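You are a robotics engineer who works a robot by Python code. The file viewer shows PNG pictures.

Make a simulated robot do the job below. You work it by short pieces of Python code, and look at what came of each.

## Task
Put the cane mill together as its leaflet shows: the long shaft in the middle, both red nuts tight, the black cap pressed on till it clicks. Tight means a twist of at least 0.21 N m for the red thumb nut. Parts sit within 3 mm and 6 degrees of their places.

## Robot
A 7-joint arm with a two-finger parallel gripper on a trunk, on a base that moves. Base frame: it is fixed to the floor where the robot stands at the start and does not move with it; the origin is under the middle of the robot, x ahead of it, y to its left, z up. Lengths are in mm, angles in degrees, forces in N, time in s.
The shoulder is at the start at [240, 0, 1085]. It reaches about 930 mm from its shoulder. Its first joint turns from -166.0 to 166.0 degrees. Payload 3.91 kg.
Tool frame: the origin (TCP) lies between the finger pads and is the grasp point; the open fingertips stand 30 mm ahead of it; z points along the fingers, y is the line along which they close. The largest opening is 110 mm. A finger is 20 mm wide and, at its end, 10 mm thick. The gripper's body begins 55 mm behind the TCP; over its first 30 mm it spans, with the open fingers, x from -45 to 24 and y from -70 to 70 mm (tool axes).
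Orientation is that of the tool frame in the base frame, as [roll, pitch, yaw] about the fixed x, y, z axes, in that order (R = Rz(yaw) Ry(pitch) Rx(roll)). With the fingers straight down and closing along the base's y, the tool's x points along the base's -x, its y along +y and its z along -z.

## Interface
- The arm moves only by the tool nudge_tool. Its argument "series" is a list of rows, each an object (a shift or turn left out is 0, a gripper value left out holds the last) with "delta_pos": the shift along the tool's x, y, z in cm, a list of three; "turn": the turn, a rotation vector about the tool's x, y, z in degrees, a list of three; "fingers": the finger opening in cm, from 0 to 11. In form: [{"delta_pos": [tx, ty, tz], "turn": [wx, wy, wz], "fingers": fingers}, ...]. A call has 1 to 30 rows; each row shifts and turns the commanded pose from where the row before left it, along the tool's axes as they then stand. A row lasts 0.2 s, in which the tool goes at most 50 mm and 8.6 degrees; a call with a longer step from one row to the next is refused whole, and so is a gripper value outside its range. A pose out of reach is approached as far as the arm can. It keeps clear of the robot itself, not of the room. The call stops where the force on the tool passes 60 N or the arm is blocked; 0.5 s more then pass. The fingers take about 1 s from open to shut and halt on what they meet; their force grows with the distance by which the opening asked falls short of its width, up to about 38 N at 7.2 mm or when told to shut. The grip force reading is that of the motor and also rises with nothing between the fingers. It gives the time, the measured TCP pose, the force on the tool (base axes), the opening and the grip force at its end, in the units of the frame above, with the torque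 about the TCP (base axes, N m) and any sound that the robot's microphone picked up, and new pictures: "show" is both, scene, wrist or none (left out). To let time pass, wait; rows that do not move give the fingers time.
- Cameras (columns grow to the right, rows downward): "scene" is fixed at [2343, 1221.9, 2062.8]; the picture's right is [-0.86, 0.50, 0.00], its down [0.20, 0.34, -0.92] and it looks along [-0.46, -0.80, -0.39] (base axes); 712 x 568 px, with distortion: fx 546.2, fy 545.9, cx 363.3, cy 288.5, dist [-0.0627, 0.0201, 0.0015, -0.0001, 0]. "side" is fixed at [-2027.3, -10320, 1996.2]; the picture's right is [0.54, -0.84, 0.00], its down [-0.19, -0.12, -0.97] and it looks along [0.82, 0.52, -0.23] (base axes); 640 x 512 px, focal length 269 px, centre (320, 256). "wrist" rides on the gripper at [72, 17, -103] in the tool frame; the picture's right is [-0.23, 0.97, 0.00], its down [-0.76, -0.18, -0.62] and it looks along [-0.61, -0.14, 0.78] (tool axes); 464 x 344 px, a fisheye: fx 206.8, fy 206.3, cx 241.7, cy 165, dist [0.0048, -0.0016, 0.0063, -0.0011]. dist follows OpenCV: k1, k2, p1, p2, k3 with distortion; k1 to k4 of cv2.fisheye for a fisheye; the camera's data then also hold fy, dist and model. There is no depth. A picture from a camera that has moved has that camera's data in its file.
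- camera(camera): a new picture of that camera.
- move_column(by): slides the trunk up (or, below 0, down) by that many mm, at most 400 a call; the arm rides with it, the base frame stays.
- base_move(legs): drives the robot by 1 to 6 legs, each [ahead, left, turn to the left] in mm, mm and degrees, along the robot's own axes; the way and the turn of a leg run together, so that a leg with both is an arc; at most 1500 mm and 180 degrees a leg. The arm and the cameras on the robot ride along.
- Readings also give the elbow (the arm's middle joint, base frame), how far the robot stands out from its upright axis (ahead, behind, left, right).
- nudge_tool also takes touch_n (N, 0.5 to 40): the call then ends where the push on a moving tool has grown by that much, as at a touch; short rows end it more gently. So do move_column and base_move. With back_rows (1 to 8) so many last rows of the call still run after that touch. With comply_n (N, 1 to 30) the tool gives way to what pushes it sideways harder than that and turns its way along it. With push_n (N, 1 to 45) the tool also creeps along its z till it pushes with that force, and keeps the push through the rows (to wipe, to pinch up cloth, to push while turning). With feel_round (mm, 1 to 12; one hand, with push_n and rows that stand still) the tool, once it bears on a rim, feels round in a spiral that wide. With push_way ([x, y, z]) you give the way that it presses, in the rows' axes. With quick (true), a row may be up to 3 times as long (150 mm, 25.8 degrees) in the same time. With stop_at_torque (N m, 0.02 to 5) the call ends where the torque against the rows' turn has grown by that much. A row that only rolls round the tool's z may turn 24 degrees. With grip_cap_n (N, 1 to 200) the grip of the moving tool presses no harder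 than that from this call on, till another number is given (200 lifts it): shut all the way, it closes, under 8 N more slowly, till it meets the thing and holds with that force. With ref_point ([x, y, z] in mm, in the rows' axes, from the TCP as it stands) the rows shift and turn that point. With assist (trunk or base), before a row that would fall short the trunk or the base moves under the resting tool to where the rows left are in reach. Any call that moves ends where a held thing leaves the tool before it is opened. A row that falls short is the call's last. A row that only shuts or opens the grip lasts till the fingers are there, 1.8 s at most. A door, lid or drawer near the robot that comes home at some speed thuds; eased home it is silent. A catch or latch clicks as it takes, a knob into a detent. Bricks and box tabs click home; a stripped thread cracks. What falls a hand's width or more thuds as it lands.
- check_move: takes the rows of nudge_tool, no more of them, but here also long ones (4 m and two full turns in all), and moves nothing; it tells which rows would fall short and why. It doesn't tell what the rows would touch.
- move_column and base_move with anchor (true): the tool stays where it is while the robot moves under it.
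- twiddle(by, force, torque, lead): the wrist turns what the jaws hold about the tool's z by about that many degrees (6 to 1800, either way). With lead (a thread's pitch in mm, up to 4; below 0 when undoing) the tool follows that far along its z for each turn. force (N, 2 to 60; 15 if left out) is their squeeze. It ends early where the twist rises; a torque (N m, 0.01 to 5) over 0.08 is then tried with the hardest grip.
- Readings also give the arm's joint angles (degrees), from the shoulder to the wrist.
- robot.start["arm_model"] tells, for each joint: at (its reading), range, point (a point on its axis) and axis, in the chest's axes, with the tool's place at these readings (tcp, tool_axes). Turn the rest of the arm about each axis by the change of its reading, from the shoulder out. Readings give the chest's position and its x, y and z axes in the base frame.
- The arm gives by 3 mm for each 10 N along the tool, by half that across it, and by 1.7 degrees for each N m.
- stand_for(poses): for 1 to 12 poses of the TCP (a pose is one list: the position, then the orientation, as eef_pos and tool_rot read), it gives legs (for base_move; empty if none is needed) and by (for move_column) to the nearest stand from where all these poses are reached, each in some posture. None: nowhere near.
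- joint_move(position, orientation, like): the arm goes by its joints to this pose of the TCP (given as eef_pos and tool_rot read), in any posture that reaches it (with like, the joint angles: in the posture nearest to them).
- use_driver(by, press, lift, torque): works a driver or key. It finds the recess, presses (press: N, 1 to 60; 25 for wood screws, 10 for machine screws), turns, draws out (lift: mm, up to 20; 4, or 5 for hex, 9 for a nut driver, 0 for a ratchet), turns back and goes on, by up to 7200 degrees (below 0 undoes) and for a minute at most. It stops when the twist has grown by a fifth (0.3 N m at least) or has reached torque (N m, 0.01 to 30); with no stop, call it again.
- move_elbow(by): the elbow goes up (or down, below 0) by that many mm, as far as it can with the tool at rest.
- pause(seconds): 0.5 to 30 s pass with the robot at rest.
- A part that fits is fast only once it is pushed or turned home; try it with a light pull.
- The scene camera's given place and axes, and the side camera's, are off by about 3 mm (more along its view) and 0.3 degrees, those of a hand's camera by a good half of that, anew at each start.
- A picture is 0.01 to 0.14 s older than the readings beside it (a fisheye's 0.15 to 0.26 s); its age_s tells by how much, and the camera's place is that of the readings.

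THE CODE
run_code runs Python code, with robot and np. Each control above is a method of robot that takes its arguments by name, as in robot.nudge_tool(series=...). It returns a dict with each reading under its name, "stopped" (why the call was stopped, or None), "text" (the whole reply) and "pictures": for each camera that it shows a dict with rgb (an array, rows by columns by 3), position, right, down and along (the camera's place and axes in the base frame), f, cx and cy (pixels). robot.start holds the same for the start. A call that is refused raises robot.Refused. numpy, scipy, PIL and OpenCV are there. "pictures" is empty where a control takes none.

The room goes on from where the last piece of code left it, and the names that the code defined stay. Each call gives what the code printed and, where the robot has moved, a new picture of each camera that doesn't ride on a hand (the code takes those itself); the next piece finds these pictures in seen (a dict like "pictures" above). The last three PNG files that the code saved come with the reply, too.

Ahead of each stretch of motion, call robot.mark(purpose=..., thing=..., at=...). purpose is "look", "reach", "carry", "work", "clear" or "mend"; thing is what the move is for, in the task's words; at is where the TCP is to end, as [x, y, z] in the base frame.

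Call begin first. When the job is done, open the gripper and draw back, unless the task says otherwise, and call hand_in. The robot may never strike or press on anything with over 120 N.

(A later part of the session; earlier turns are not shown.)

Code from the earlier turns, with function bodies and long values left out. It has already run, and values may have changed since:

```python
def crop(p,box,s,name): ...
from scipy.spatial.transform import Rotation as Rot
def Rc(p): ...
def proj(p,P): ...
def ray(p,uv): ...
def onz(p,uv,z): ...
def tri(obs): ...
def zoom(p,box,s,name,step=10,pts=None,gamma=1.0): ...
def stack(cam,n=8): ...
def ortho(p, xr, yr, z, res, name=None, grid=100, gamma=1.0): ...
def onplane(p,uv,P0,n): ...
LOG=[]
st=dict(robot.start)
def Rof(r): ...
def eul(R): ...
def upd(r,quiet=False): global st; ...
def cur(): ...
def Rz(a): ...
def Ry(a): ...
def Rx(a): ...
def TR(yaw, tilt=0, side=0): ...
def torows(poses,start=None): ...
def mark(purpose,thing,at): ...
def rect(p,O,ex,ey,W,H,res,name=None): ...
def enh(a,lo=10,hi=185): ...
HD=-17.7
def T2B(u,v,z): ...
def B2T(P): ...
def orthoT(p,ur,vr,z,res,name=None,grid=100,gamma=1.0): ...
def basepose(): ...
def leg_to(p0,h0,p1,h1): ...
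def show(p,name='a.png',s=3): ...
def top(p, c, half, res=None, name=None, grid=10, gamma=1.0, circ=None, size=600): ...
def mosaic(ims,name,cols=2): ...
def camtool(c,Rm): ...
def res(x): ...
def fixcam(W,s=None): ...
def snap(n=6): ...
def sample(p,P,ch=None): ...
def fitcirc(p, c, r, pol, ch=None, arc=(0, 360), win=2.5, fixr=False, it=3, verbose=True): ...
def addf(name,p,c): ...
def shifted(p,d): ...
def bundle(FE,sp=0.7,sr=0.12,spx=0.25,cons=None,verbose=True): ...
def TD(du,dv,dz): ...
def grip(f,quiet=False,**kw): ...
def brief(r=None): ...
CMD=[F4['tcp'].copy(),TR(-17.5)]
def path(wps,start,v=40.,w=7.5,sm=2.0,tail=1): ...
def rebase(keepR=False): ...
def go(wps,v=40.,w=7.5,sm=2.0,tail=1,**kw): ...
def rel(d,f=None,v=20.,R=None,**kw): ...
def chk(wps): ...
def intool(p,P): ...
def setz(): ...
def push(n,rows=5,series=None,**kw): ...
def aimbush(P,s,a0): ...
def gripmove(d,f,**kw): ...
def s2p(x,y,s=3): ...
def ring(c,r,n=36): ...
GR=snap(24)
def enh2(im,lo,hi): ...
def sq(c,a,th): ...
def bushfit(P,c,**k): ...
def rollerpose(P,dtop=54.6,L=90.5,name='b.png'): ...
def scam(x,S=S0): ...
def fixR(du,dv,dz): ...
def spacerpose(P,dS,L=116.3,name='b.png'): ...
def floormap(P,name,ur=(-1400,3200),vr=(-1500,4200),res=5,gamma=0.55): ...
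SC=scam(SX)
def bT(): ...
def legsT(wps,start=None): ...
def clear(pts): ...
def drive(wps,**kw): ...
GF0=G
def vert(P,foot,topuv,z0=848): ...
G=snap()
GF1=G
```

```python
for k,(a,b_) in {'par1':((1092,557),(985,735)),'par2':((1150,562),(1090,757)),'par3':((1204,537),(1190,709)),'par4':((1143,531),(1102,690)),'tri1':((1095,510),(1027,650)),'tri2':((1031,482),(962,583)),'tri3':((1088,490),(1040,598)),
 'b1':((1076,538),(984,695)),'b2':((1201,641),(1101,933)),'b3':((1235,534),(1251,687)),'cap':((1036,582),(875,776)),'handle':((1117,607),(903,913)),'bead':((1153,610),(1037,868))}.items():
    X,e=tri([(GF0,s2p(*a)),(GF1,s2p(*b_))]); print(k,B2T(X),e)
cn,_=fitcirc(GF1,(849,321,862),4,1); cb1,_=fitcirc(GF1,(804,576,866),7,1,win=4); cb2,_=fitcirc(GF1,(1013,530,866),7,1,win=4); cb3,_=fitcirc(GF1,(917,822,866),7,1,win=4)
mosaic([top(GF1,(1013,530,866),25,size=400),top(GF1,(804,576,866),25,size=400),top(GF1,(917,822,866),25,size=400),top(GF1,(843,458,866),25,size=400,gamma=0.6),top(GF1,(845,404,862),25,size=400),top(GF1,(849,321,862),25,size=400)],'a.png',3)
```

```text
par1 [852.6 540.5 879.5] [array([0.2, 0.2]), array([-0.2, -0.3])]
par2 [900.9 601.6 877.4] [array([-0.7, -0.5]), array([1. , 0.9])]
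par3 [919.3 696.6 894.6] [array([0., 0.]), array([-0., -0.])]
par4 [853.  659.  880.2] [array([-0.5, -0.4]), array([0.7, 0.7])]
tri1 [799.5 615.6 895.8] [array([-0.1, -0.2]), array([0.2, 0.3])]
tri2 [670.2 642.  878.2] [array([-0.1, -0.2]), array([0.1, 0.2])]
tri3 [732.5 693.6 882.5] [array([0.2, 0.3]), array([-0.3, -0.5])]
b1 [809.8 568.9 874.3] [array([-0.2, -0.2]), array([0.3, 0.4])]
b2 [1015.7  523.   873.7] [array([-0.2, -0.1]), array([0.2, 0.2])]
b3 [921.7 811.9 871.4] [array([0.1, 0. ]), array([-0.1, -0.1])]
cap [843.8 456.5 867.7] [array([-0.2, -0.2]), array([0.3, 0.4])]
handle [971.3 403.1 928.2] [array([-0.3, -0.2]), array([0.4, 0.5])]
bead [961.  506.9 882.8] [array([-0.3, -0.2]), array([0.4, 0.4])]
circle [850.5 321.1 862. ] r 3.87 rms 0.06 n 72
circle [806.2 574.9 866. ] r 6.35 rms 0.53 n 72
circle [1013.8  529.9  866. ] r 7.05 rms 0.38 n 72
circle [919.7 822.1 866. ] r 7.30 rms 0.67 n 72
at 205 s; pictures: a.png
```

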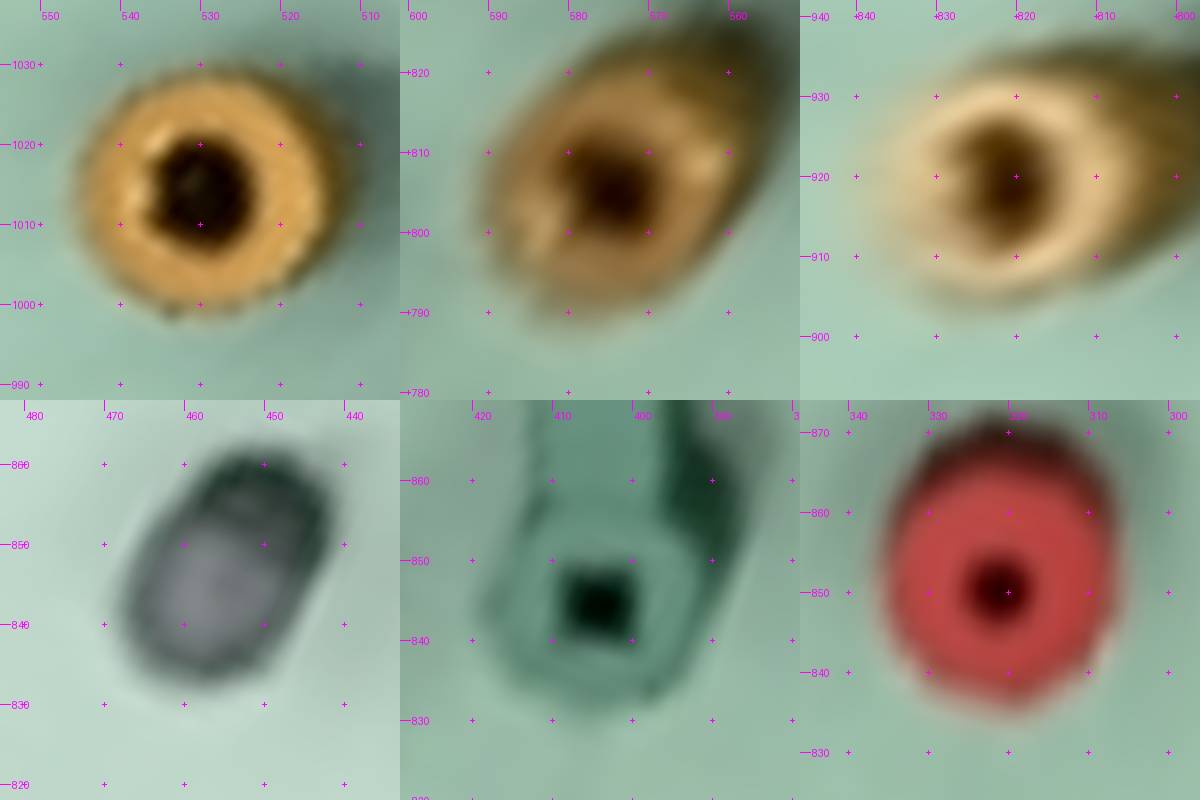

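```python
def boxpts(x,y,z,s=5):
    g=[np.linspace(a,b,max(2,int(abs(b-a)/s)+1)) for a,b in (x,y,z)]
    P=np.stack(np.meshgrid(*g,indexing='ij'),-1).reshape(-1,3)
    m=np.zeros(len(P),bool)
    for k,(a,b) in enumerate((x,y,z)): m|=(P[:,k]==a)|(P[:,k]==b)
    return P[m]
def handpts(op):
    P=[]
    for sg in(1,-1):
        for q in (boxpts((-10,10),(op/2,op/2+10),(10,30)),boxpts((-10,10),(op/2,op/2+19),(-55,10),7)): P.append(q*[1,sg,1])
    P.append(boxpts((-45,24),(-70,70),(-115,-55),10))
    a=np.linspace(0,2*np.pi,20,endpoint=False)
    P.append(np.concatenate([np.stack([45*np.cos(a),45*np.sin(a),np.full(20,z)],1) for z in range(-255,-110,15)]))
    d=Rot.random(150,random_state=1).apply([0,0,1.]); P.append(np.array([80,19,-115])+27*d)
    return np.concatenate(P)
OB={}
def ocyl(n,u,v,r,z): OB[n]=('c',(u,v,r),z)
def opoly(n,pts,z): OB[n]=('p',np.array(pts,float),z)
def obox(n,u0,u1,v0,v1,z): opoly(n,[(u0,v0),(u1,v0),(u1,v1),(u0,v1)],z)
def odist(o,P):
    if o[0]=='c': d=np.hypot(P[:,0]-o[1][0],P[:,1]-o[1][1])-o[1][2]
    else:
        V=o[1]; d=np.full(len(P),1e9); sg=[]
        for a,b in zip(V,np.roll(V,-1,0)):
            t=np.clip((P[:,:2]-a)@(b-a)/((b-a)@(b-a)),0,1); d=np.minimum(d,np.linalg.norm(P[:,:2]-a-t[:,None]*(b-a),axis=1)); sg.append((b-a)[0]*(P[:,1]-a[1])-(b-a)[1]*(P[:,0]-a[0])>0)
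        sg=np.array(sg); d=np.where(sg.all(0)|(~sg).all(0),-d,d)
    dz=P[:,2]-o[2]
    return np.where((d>0)&(dz>0),np.hypot(d,dz),np.maximum(d,dz))
obox('panels',925,1064,66,236,1017); obox('panel rack',914,1083,46,241,870); ocyl('lantern rod',661,405,5,1113); ocyl('lantern sockets',661,405,98,908)
opoly('lantern base',[(546,383),(622,288),(748,310),(788,420),(705,520),(585,500)],880); ocyl('lantern top',745,140,101,868)
ocyl('lamp',1078,336,20,920); ocyl('crank handle',971,402,13,930); obox('crank',831,984,391,417,864); ocyl('bead1',961,505,10,890)
opoly('tray1',[(853,536),(914,595),(916,705),(850,650)],887); opoly('tray2',[(795,615),(675,638),(735,697)],887)
obox('posts',735,755,745,965,1042); obox('post rack',718,778,722,992,880); ocyl('spacer',1037,912,13,966); ocyl('dome',1068,978,16,892)
obox('lantern leaflet hi',470,560,563,992,1110); obox('lantern leaflet lo',440,632,563,992,985)
ocyl('bead2',487,152,10,890); obox('roller rack',372,446,52,332,873); ocyl('plug',995,655,35,864); ocyl('bead3',852,945,10,890)
ocyl('bush1',805,575,15,866); ocyl('bush2',1013.8,530,15,866); ocyl('bush3',919,821,15,866); ocyl('nut',850.5,321,15,863); ocyl('cap',844,457,11,868)
ocyl('gear1',1016,808,36,860); ocyl('gear1 hub',1016,808,13,875); ocyl('gear2',968,1038,36,860); ocyl('gear2 hub',968,1038,13,875)
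def armpts(p,R):
    sh=np.array(st['chest position'])+np.array(st['chest axes'][0])*100; w=p-205*R[:,2]; d=w-sh; L=np.linalg.norm(d); e=d/L
    rad=np.sqrt(max(361.7**2-L*L/4,0)); side=np.cross(e,[0,0,1]); side/=np.linalg.norm(side); up=np.cross(side,e); out=[]
    for an in (0,30):
        el=sh+d/2+rad*(np.cos(np.radians(an))*side+np.sin(np.radians(an))*up)
        out+= [sh+(el-sh)*s for s in np.linspace(0,1,15)]+[el+(w-el)*s for s in np.linspace(0,1,15)]
    return np.array(out),L
def audit(wps,op,skip=(),start=None,lim=25,**k):
    ps=path(wps,start or CMD,**k); best={}; Lm=0
    for i,(p,R,f) in enumerate(ps):
        op=f if f is not None else op
        P=B2T(p+handpts(op)@R.T); A,L=armpts(p,R); A=B2T(A); Lm=max(Lm,L)
        for n,o in OB.items():
            if n in skip: continue
            for tag,d in (('hand',odist(o,P).min()),('arm',odist(o,A).min()-55)):
                if d<best.get((n,tag),(lim,))[0]: best[(n,tag)]=(d,i)
    print('rows',len(ps),'max stretch %.0f'%Lm,{k:(round(v[0]),v[1]) for k,v in best.items()})
def gp(c,R,dz=23.): return T2B(*c)-R[:,2]*dz   # TCP that puts tool point dz on c
HZ=848+14.5
for nm,c,hs in [('bush1',(805,575),(150,165,180)),('bush2',(1013.8,530),(120,135,150,165)),('bush3',(919,821),(125,140,155)),('nut',(850.5,321),(180,195,205)),('cap',(844,457),(150,180,200,215))]:
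    for h in hs:
        R=TR(HD+h,25); p=gp((*c,HZ),R); print(nm,h,end=' '); audit([(p,R)],46,skip=(nm,),start=(p+[0,0,60],R))
```

```text
bush1 150 rows 5 max stretch 495 {('tray1', 'hand'): (5, 3), ('tray2', 'hand'): (17, 2)}
bush1 165 rows 5 max stretch 501 {('tray1', 'hand'): (13, 3), ('tray2', 'hand'): (9, 2)}
bush1 180 rows 5 max stretch 513 {('tray2', 'hand'): (7, 3), ('tray1', 'hand'): (21, 3)}
bush2 120 rows 5 max stretch 314 {('bead1', 'hand'): (6, 2)}
bush2 135 rows 5 max stretch 310 {('bead1', 'hand'): (11, 2)}
bush2 150 rows 5 max stretch 314 {('bead1', 'hand'): (16, 2)}
bush2 165 rows 5 max stretch 326 {('bead1', 'hand'): (23, 2)}
bush3 125 rows 5 max stretch 590 {}
bush3 140 rows 5 max stretch 595 {}
bush3 155 rows 5 max stretch 606 {}
nut 180 rows 5 max stretch 362 {('panels', 'hand'): (15, 1)}
nut 195 rows 5 max stretch 371 {}
nut 205 rows 5 max stretch 380 {('crank handle', 'hand'): (13, 3)}
cap 150 rows 5 max stretch 405 {('crank', 'hand'): (5, 3), ('crank handle', 'hand'): (6, 3)}
cap 180 rows 5 max stretch 415 {('crank', 'hand'): (6, 3), ('crank handle', 'hand'): (7, 3)}
cap 200 rows 5 max stretch 437 {('crank', 'hand'): (5, 3)}
cap 215 rows 5 max stretch 459 {('crank', 'hand'): (6, 3)}
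at 205 s; pictures: none, as the robot has not moved
```

```python
CMD[0]=GF1['tcp'].copy(); CMD[1]=Rot.from_matrix(np.array([CMD[1],GF1['R']])).mean().as_matrix()
def look_at(c,r,pol,ch=None,arc=None,**k):
    G=snap(); cam=B2T(G['position']); a0=np.degrees(np.arctan2(c[1]-cam[1],c[0]-cam[0]))
    cc,rr=fitcirc(G,c,r,pol,ch,arc=(a0-arc,a0+arc) if arc else (0,360),**k)
    top(G,cc,28,name='b.png',circ=[(cc[0],cc[1],rr)],gamma=0.7); show(G); return G,cc
Rg=TR(HD+160,25); c=(1013.8,530,HZ); p=gp(c,Rg)
wp=[(p+[0,0,130],Rg,48),(p+[0,0,32],Rg,None,28)]
audit(wp,50); chk(wp)
mark('reach','bush',p)
go(wp)
G,cc=look_at((1013.8,530,866),15.2,1,[0,0,1],arc=80,fixr=True,win=4)
```

```text
rows 13 max stretch 313 {('bead1', 'hand'): (20, 11), ('bush2', 'hand'): (20, 11)}
would fall short: row 1, 2 (row 1: joint 4 at its end (1 is at the shoulder); short by 170.0 mm and 13.0 degrees; another posture of the arm reaches the last pose; with assist the robot looks for a place from which the rows are in reach)
  >> out of reach, approached as far as the arm can: row 4 (row 4: joint 4 at its end (1 is at the shoulder); short by 30.0 mm and 2.0 degrees)
t 206.2 T [ 987.7  386.9 1091.2] rot [-180.0, 24.5, -24.4] F [ 0.3 -0.6 -0.5] M [0.0, -0.02, 0.02] open 48.3 grip 0.1 stop None q [99.1, 84.0, -62.1, 146.5, -89.9, 95.9, -127.5] elbow [1307.7  614.3 1143.5]
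   err [ -35.2 -139.8  175.9] [-0.1 -0.5 13.3]
circle [1014.2  532.4  866. ] r 15.20 rms 0.35 n 32
at 206 s; pictures: scene, side, b.png, a.png
```

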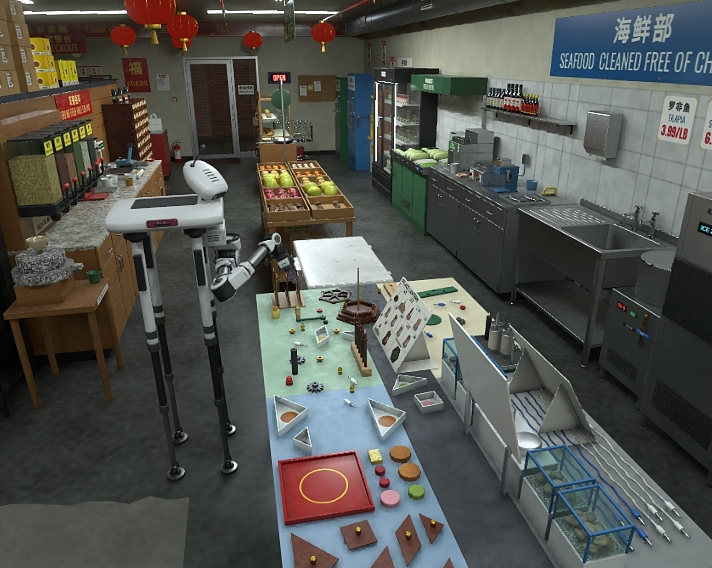

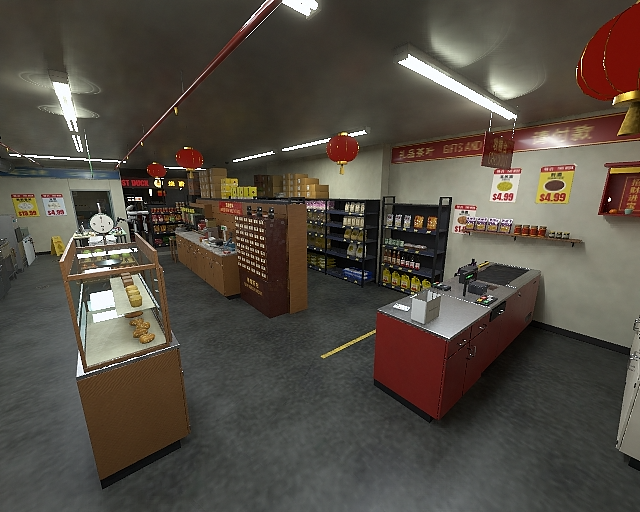

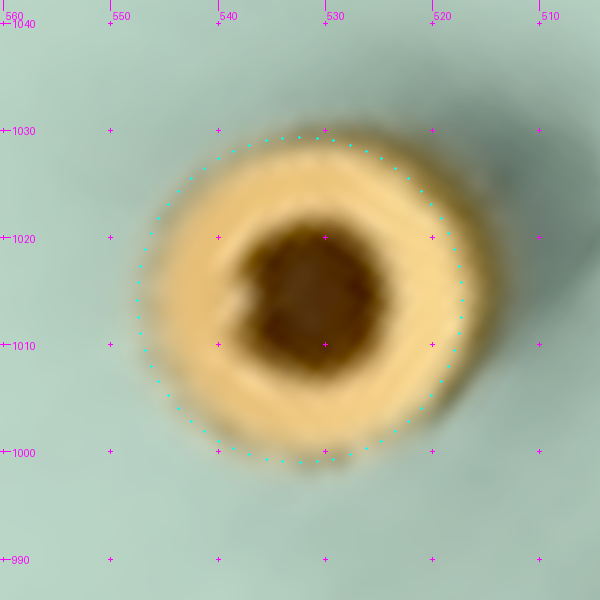

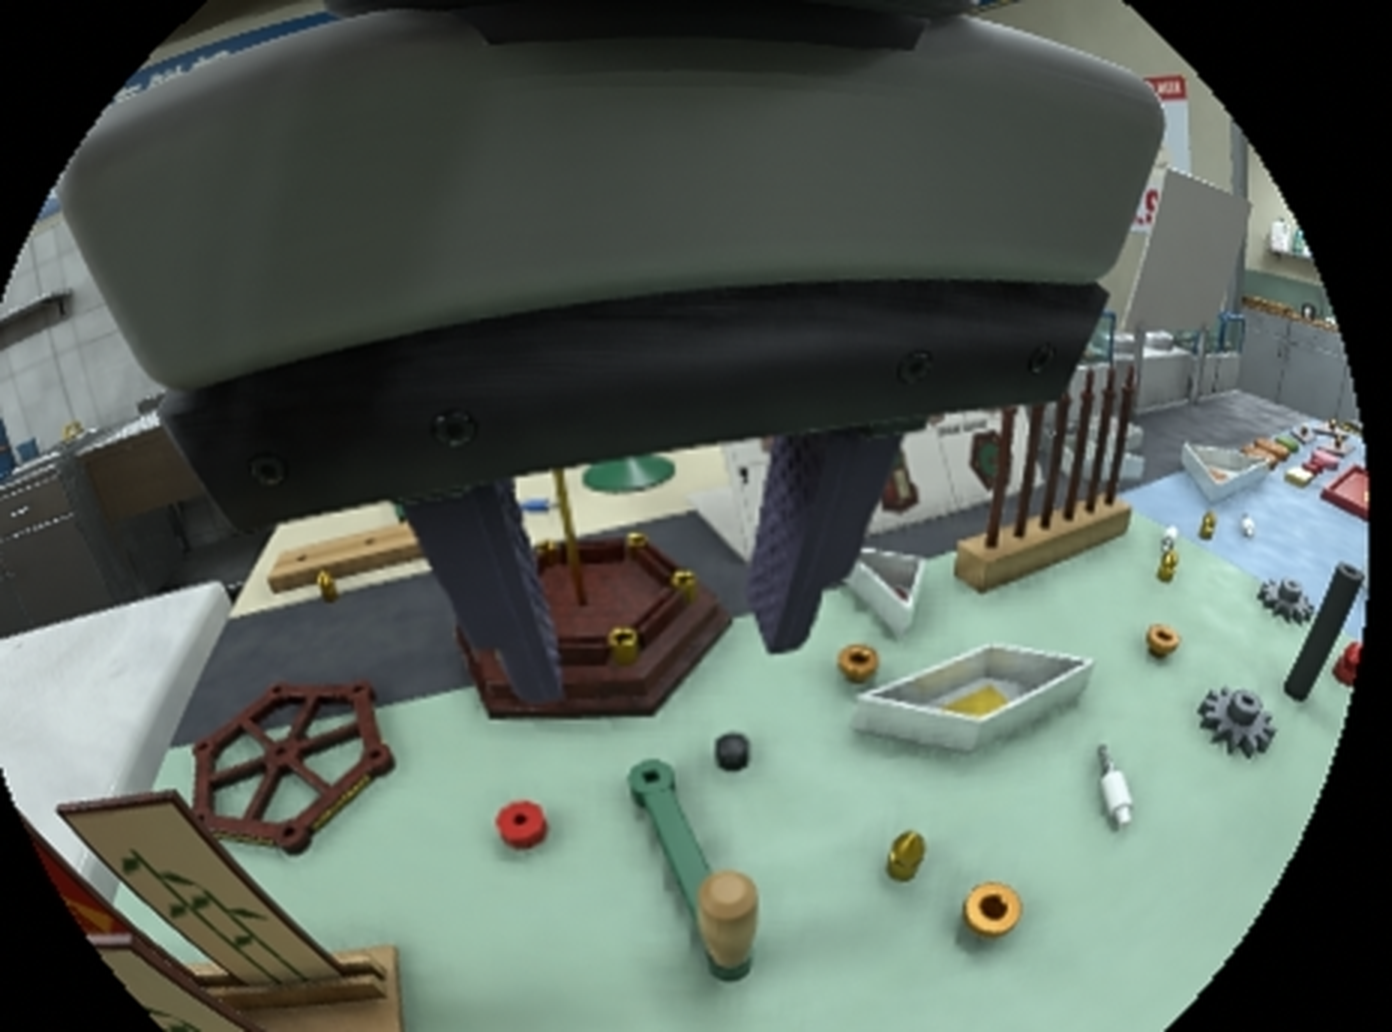

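```python
print(LOG[-1]['text'].split('\n')[-1]); print(robot.check_move(series=[{'delta_pos':[0,0,0]}])['text'])
CMD[0]=G['tcp'].copy(); CMD[1]=G['R'].copy(); GF2=G
def chk(wps,**k):
    ps=path(wps,CMD,**k); n=len(ps); ix=sorted(set(np.linspace(0,n-1,min(n,30)).round().astype(int)))
    r=robot.check_move(series=torows([(ps[i][0],ps[i][1],None) for i in ix],CMD))
    if 'every row is in reach' not in r['text']: raise RuntimeError(r['text'])
    print('in reach')
p=gp((1014,531,HZ),Rg)
wp=[(T2B(985,480,1050),TR(HD+165,25),48),(p+TD(-4,0,90),Rg),(p+[0,0,32],Rg,None,25)]
audit(wp,50); chk(wp)
go(wp)
G,cc=look_at((1014,531,866),15.2,1,[0,0,1],arc=80,fixr=True,win=4)
```

```text
chest axes: [[-0.9576, 0.288, 0.0001], [-0.288, -0.9576, 0.0001], [0.0001, 0.0001, 1.0]]
every row is in reach
rows 11 max stretch 314 {('bead1', 'hand'): (20, 9), ('bush2', 'hand'): (20, 9)}
Traceback (most recent call last):
  File "code75", line 11, in <module>
    audit(wp,50); chk(wp)
                  ~~~^^^^
  File "code75", line 7, in chk
    if 'every row is in reach' not in r['text']: raise RuntimeError(r['text'])
                                                 ^^^^^^^^^^^^^^^^^^^^^^^^^^^^^
RuntimeError: would fall short: row 7, 9 (row 7: the arm would meet the robot's body; short by 28.0 mm and 1.0 degrees; another posture of the arm reaches the last pose; with assist the robot looks for a place from which the rows are in reach)
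at 206 s; pictures: scene, side
```

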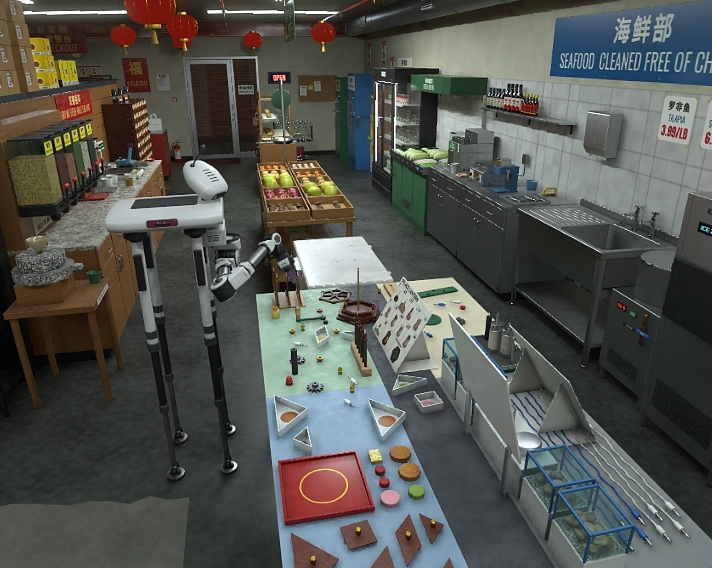

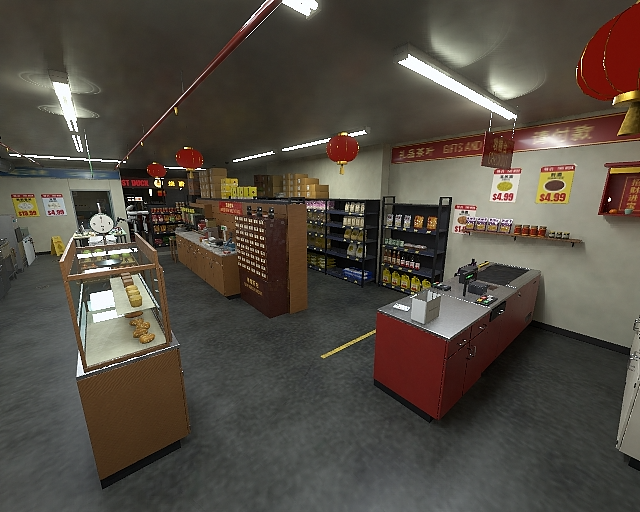

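```python
for tilt in (25,18,12):
    for h in (165,185,210):
        R=TR(HD+h,tilt); p=gp((1014,531,HZ),R)
        wp=[(T2B(980,480,1040),R,48),(p+TD(-4,0,90),R),(p,R,None,25)]
        print(tilt,h,end=' ')
        try: chk(wp); audit(wp,50,skip=('bush2',))
        except RuntimeError as e: print(str(e)[:100])
```

```text
25 165 would fall short: row 6, 9, 10, 11 (row 6: the arm would meet the robot's body; short by 23.0 mm and
25 185 would fall short: row 6, 7, 8, 9 (row 6: the arm would meet the robot's body; short by 30.0 mm and 0
25 210 would fall short: row 5, 6, 7, 8, 9, 10, 11, 12 (row 5: joint 7 at its end (1 is at the shoulder); s
18 165 would fall short: row 8, 11 (row 8: the arm would meet the robot's body; short by 23.0 mm and 0.0 de
18 185 would fall short: row 7, 8, 9, 10, 11 (row 7: the arm would meet the robot's body; short by 21.0 mm 
18 210 would fall short: row 5, 6, 7, 8, 9, 10, 11, 12 (row 5: joint 7 at its end (1 is at the shoulder); s
12 165 in reach
rows 12 max stretch 360 {('bead1', 'hand'): (23, 8)}
12 185 in reach
rows 12 max stretch 372 {}
12 210 would fall short: row 6, 7, 8, 9, 10, 11, 12 (row 6: joint 7 at its end (1 is at the shoulder); shor
at 206 s; pictures: scene, side
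```

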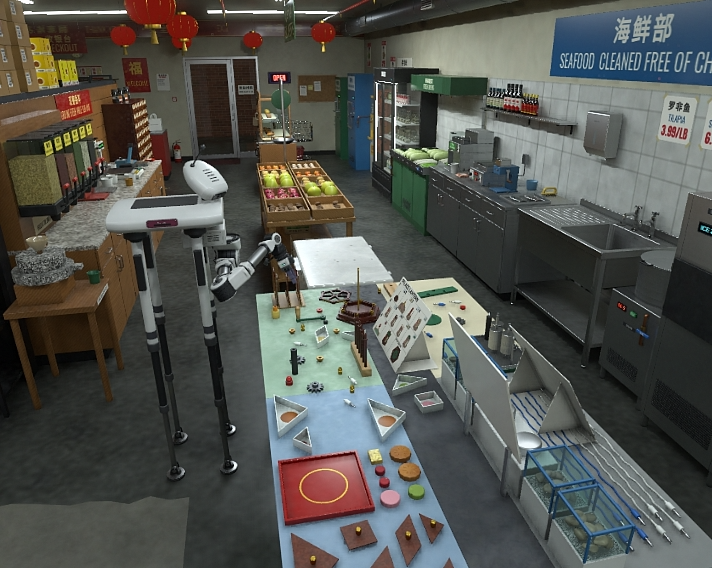

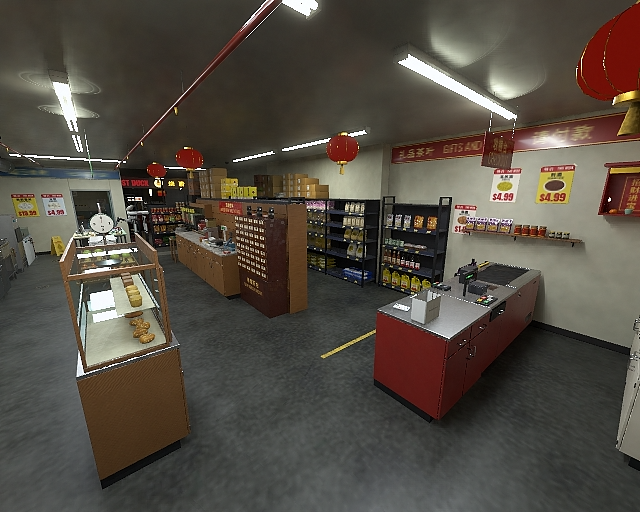

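```python
Rg=TR(HD+168,25); p=gp((805,575,HZ),Rg)
wp=[(p+TD(20,-20,120),Rg,46),(p+[0,0,45],Rg,None,28)]
audit(wp,48); chk(wp)
mark('reach','bush',p)
go(wp)
G,cc=look_at((805,575,866),15.2,1,[0,0,1],arc=80,fixr=True,win=4)
```

```text
rows 12 max stretch 496 {('tray2', 'hand'): (20, 10)}
in reach
t 208.9 T [813.5 573.7 929. ] rot [179.7, 25.5, -29.6] F [0.2 0.2 0.1] M [0.02, 0.0, 0.0] open 46.4 grip 0.1 stop None q [91.1, 73.1, -84.0, 104.5, -115.1, 76.3, -155.7] elbow [1254.2  598.5 1060.6]
   err [-1.   0.7  0.7] [-0.2  0.5  0.2]
circle [805.5 576.1 866. ] r 15.20 rms 0.13 n 32
at 209 s; pictures: scene, side, b.png, a.png
```

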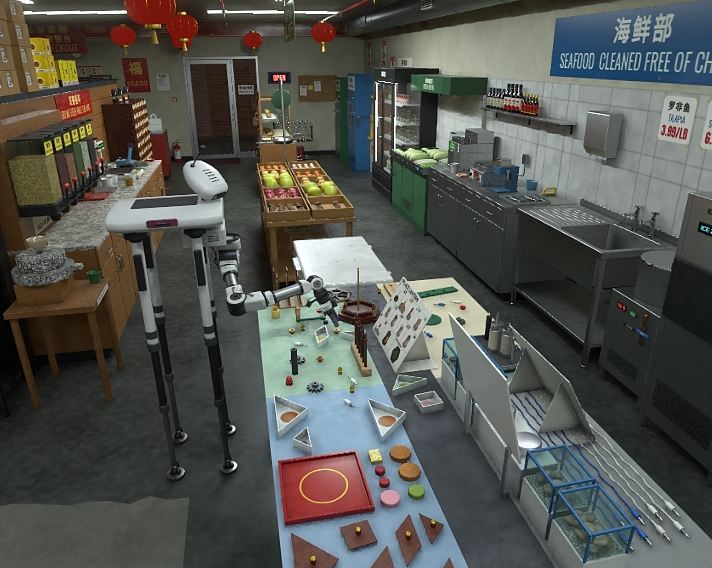

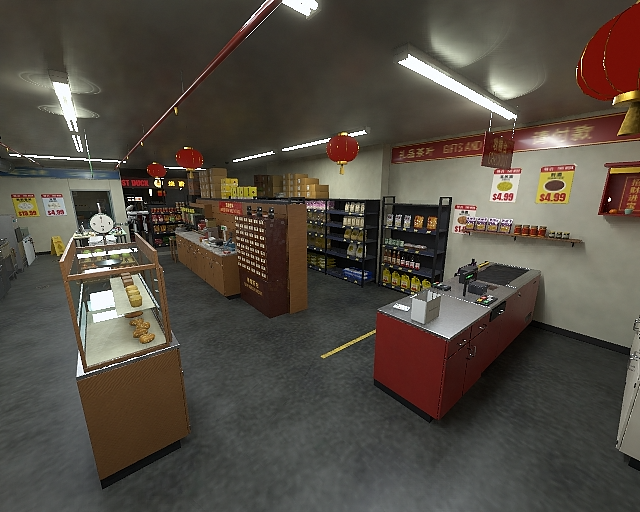

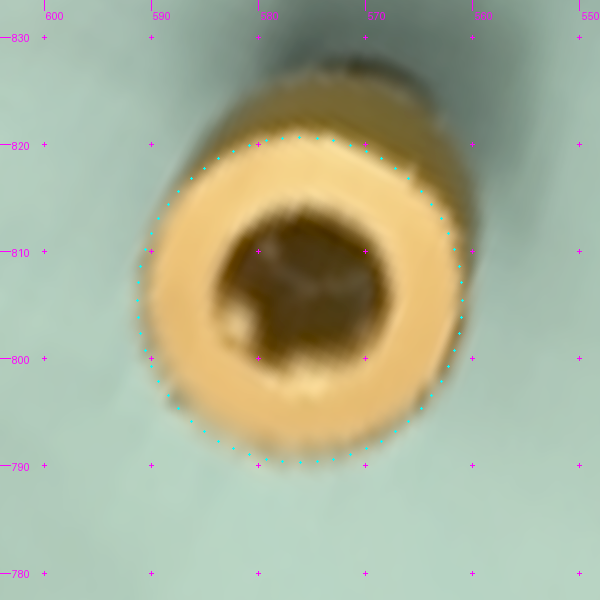

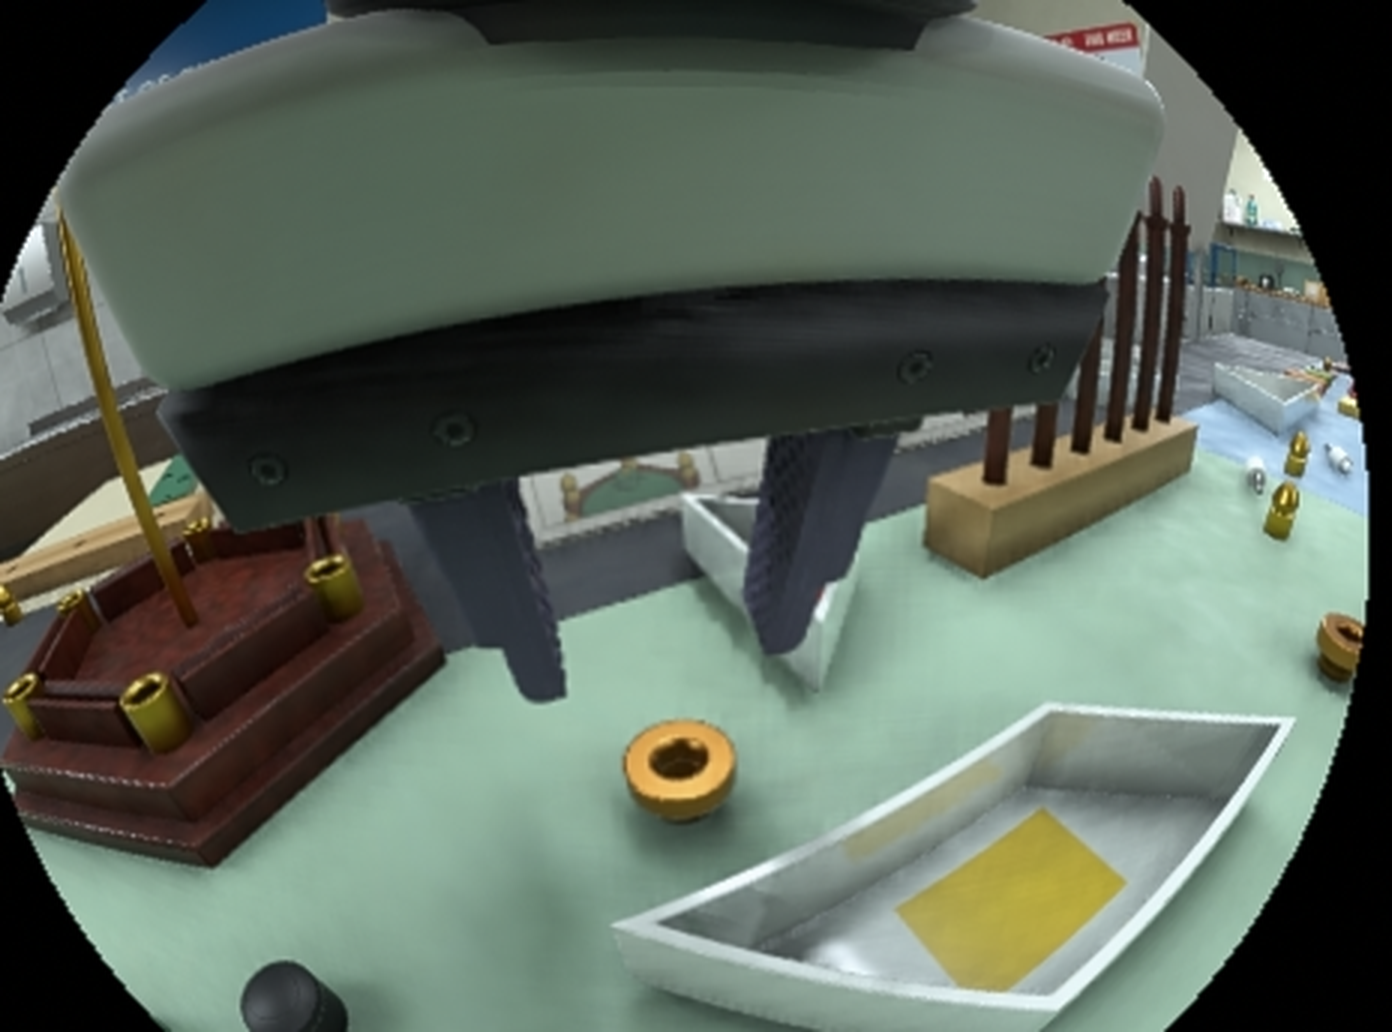

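```python
GF3=G
print([B2T(onz(G,s2p(*q),848)).round(1) for q in [(817,690),(626,972),(686,552),(985,576),(214,867)]])
for k,(a,b_,c_) in {'par1':((985,735),(857,700),(613,927)),'par2':((1090,757),(975,722),(1060,1008)),'par3':((1190,709),(1093,660),(1296,718)),'par4':((1102,690),(990,646),(1047,705))}.items():
    X,e=tri([(GF1,s2p(*a)),(GF2,s2p(*b_)),(G,s2p(*c_))]); print(k,B2T(X),e)
def armpts(p,R):
    sh=np.array(st['chest position'])+np.array(st['chest axes'][0])*100; w=p-205*R[:,2]; d=w-sh; L=np.linalg.norm(d); e=d/L
    rad=np.sqrt(max(361.7**2-L*L/4,0)); side=np.cross(e,[0,0,1]); side/=np.linalg.norm(side); up=np.cross(side,e); out=[]
    for an in SW:
        el=sh+d/2+rad*(np.cos(np.radians(an))*side+np.sin(np.radians(an))*up)
        out+= [sh+(el-sh)*s for s in np.linspace(0,1,15)]+[el+(w-el)*s for s in np.linspace(0,1,15)]
    return np.array(out),L
SW=(-28,0,25)
```

```text
[array([785.9, 635.9, 848. ]), array([850.6, 540.6, 848. ]), array([668.8, 640.9, 848. ]), array([767.6, 744.7, 848. ]), array([780.2, 423.8, 848. ])]
par1 [853.7 541.5 879.3] [array([-0.8, -0.6]), array([0.9, 0.2]), array([0.2, 1.4])]
par2 [913.5 592.8 888.2] [array([-1.4, -0.9]), array([-0.2,  1.3]), array([ 7.1, -1.8])]
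par3 [917.  706.8 888.2] [array([-0.7, -0.1]), array([0.7, 0.1]), array([ 0.4, -0.3])]
par4 [858.2 657.5 882.3] [array([-0.6, -0.1]), array([0.2, 0.3]), array([ 1.4, -0.6])]
at 209 s; pictures: none, as the robot has not moved
```

```python
opoly('tray2',[(790,634),(668,640),(735,700)],887)
def descend_grip(G,cc,R,hz=HZ,shut=20,v=14):
    CMD[0]=CMD[0]+(G['tcp']-CMD[0])*0.7
    p=gp((cc[0],cc[1],hz),R)
    go([(p+[0,0,14],R,None,20),(p,R,None,9)],tail=0)
    grip(shut,quiet=True); G=snap(); print('grip',st['opening'],B2T(G['tcp']),st['wrist_force']); return G
G=descend_grip(G,cc,Rg); show(G)
zpick=G['tcp'][2]
del OB['bush1']
Rp=TR(HD+179,25); pp=gp((503,290,HZ),Rp); pp[2]=zpick
wp=[(CMD[0]+[0,0,70],None,None,30),(T2B(810,430,1010),TR(HD+172,25)),(T2B(790,290,1010),Rp),(T2B(640,255,985),Rp),(pp+TD(3,-8,50),Rp),(pp+[0,0,10],Rp,None,16)]
audit(wp,28); chk(wp)
```

```text
t 210.4 T [812.6 576.5 884. ] rot [179.7, 25.5, -29.6] F [ 0.4  0.1 -0.1] M [0.02, -0.01, 0.0] open 46.4 grip 0.0 stop None q [91.7, 70.3, -88.1, 102.8, -118.6, 72.3, -156.4] elbow [1259.7  592.4 1043.2]
   err [-2.4  2.4  0.7] [-0.2  0.5  0.2]
grip 27.6 [813.4 574.3 883.2] [0.0, 0.5, -0.6]
rows 23 max stretch 697 {('tray1', 'hand'): (19, 0)}
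in reach
at 211 s; pictures: scene, side, a.png
```

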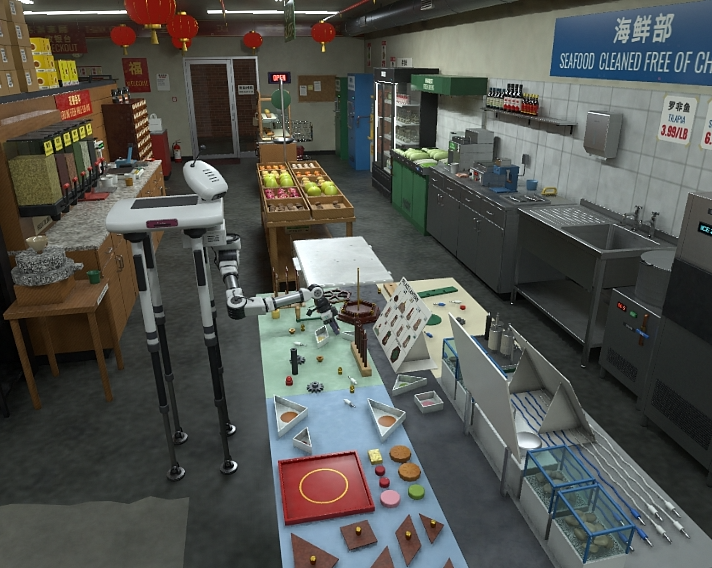

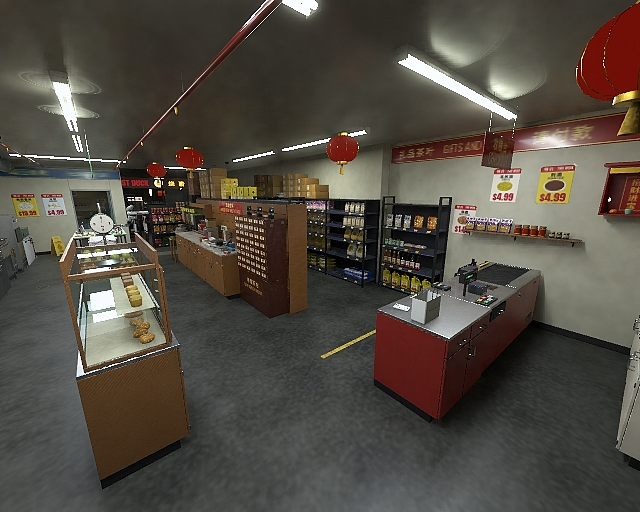

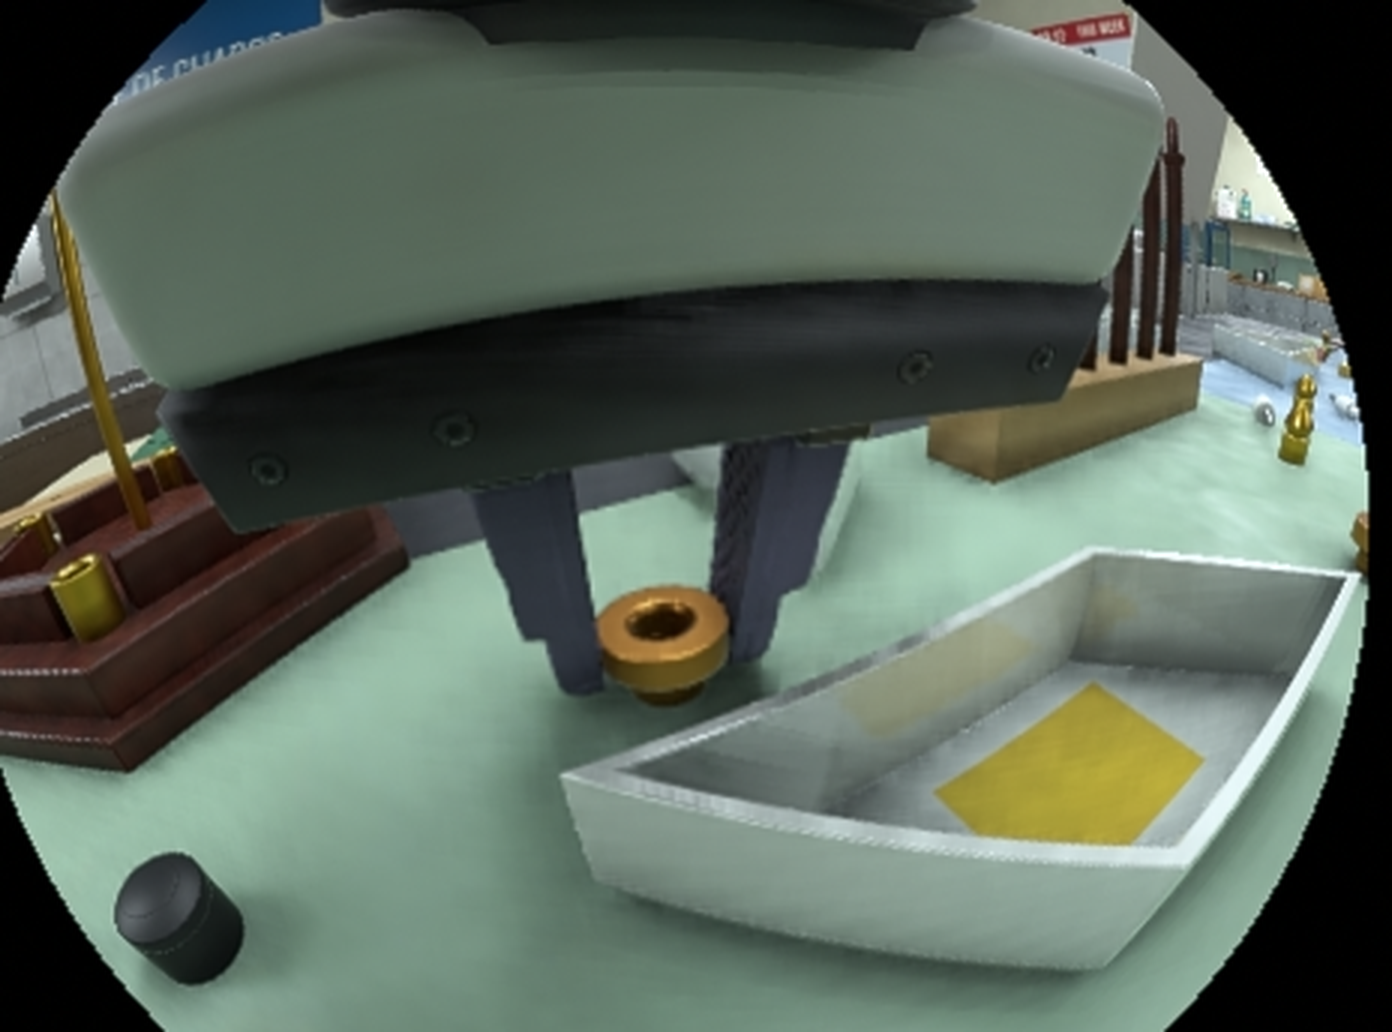

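```python
mark('carry','bush (hand-over to the middle strip)',pp)
go(wp)
def setdown(depth=16,n=3.5):
    r=go([(CMD[0]-[0,0,depth],None,None,3)],sm=0,tail=1,touch_n=n)
    if r['stopped']: setz()
    G=snap(); print('down',B2T(G['tcp'])); return G
G=snap(); show(G,'b.png')
```

```text
t 215.9 T [510.1 290.1 896.5] rot [179.9, 25.4, -18.8] F [ 0.1  0.  -0.5] M [0.0, -0.01, 0.04] open 27.8 grip 37.2 stop None q [24.9, 79.3, -80.7, 42.3, -112.8, 64.2, -159.2] elbow [ 947.9  367.2 1102.1]
   err [-2.6  0.3  3.3] [-0.1  0.4 -0.1]
at 216 s; pictures: scene, side, b.png
```

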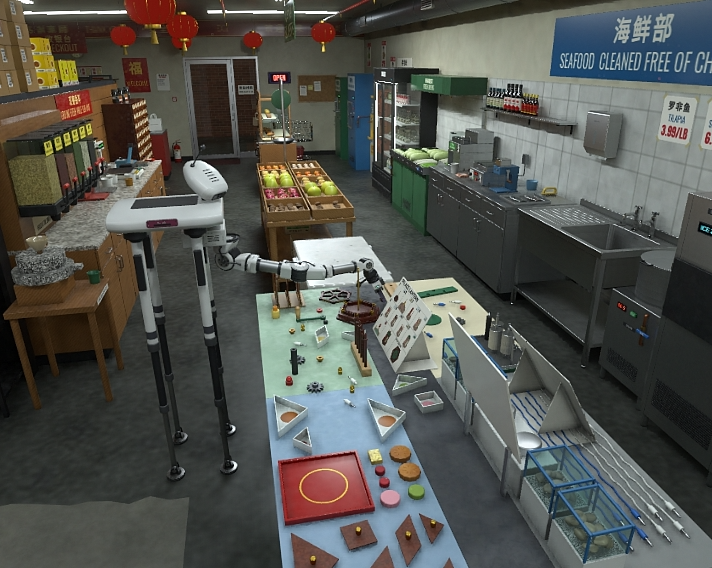

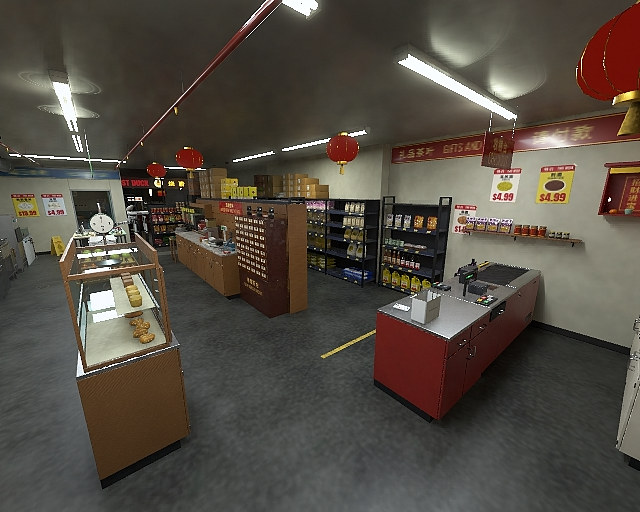

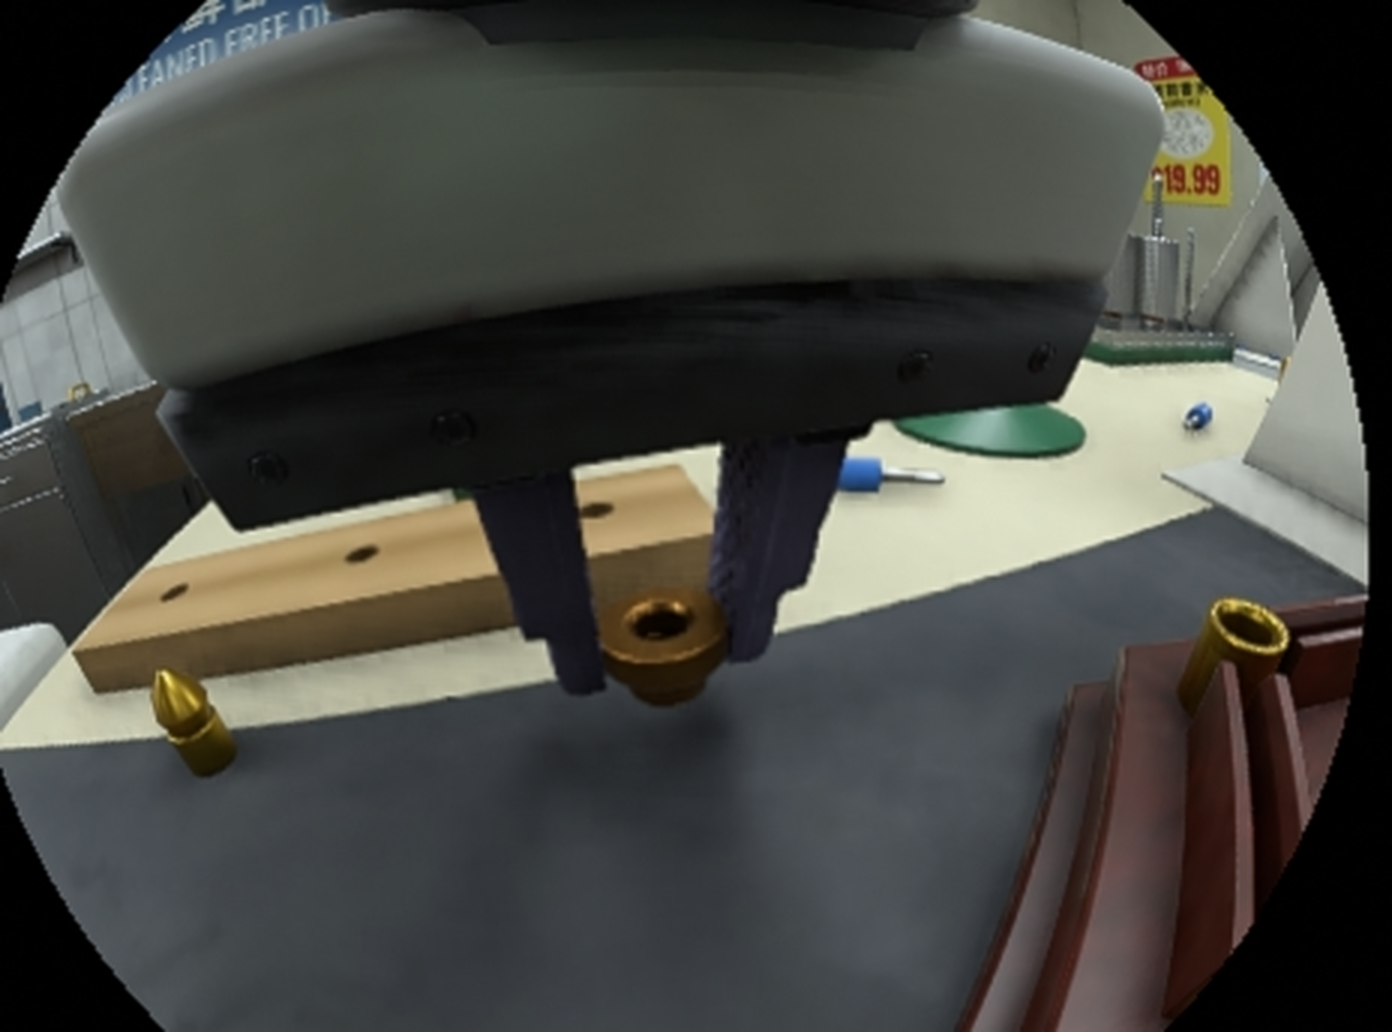

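```python
G=setdown(19)
ZD=G['tcp'][2]
mark('clear','bush',CMD[0]+[0,0,50])
grip(44,quiet=True); CMD[0]=G['tcp'].copy()
G=snap(); cc,_=fitcirc(G,(501,290,866),7.6,0,win=4); REL={'bushP':cc}; ocyl('bushP',cc[0],cc[1],15,866); show(G,'c.png')
Rg=TR(HD+140,25); p=gp((919,821,HZ),Rg)
back=lambda:[(CMD[0]+TD(6,-4,50),None,None,28),(T2B(640,255,985),None),(T2B(790,290,1010),None)]
wp=back()+[(T2B(870,560,1020),TR(HD+160,25),48),(p+TD(0,-10,100),Rg),(p+[0,0,36],Rg,None,26)]
audit(wp,44); chk(wp)
mark('reach','bush',p)
go(wp)
G,cc=look_at((919,821,866),15.2,1,[0,0,1],arc=80,fixr=True,win=4)
```

```text
>> stopped in row 7: the force on the tool changed by as much as was asked; the commanded pose now lies on the row's line, as far along as the tool got
STOPPED stopped in row 7: the force on the tool changed by as much as was asked; the commanded pose now lies on the row's line, as far along as the tool got
t 217.8 T [510.3 290.6 883.2] rot [179.9, 25.4, -18.8] F [ 0.2  1.  -0.3] M [0.01, 0.0, -0.05] open 27.7 grip 37.7 stop stopped in row 7: the force on the tool changed by as much as was asked; the commanded pose now lies on the row's line, as far along as the tool got q [24.4, 78.4, -81.1, 41.2, -112.8, 63.0, -159.5] elbow [ 952.6  364.5 1095.6]
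   err [-2.4  0.8  9. ] [-0.1  0.4 -0.1]
down [510.7 289.7 883.7]
circle [503.5 291.6 866. ] r 6.98 rms 0.55 n 72
rows 29 max stretch 698 {('bushP', 'hand'): (5, 0), ('bush3', 'hand'): (24, 27)}
in reach
t 224.6 T [925.6 816.2 916.6] rot [179.5, 24.8, -57.8] F [ 0.3 -0.3 -0.1] M [0.03, 0.0, 0.01] open 47.7 grip 0.0 stop None q [101.0, 74.9, -81.7, 81.0, -114.1, 71.9, -160.0] elbow [1316.3  603.8 1075.7]
   err [-0.9  1.5 -2.7] [-0.5  0.1  0.1]
circle [922.4 818.1 866. ] r 15.20 rms 0.22 n 32
at 225 s; pictures: scene, side, c.png, b.png, a.png
```

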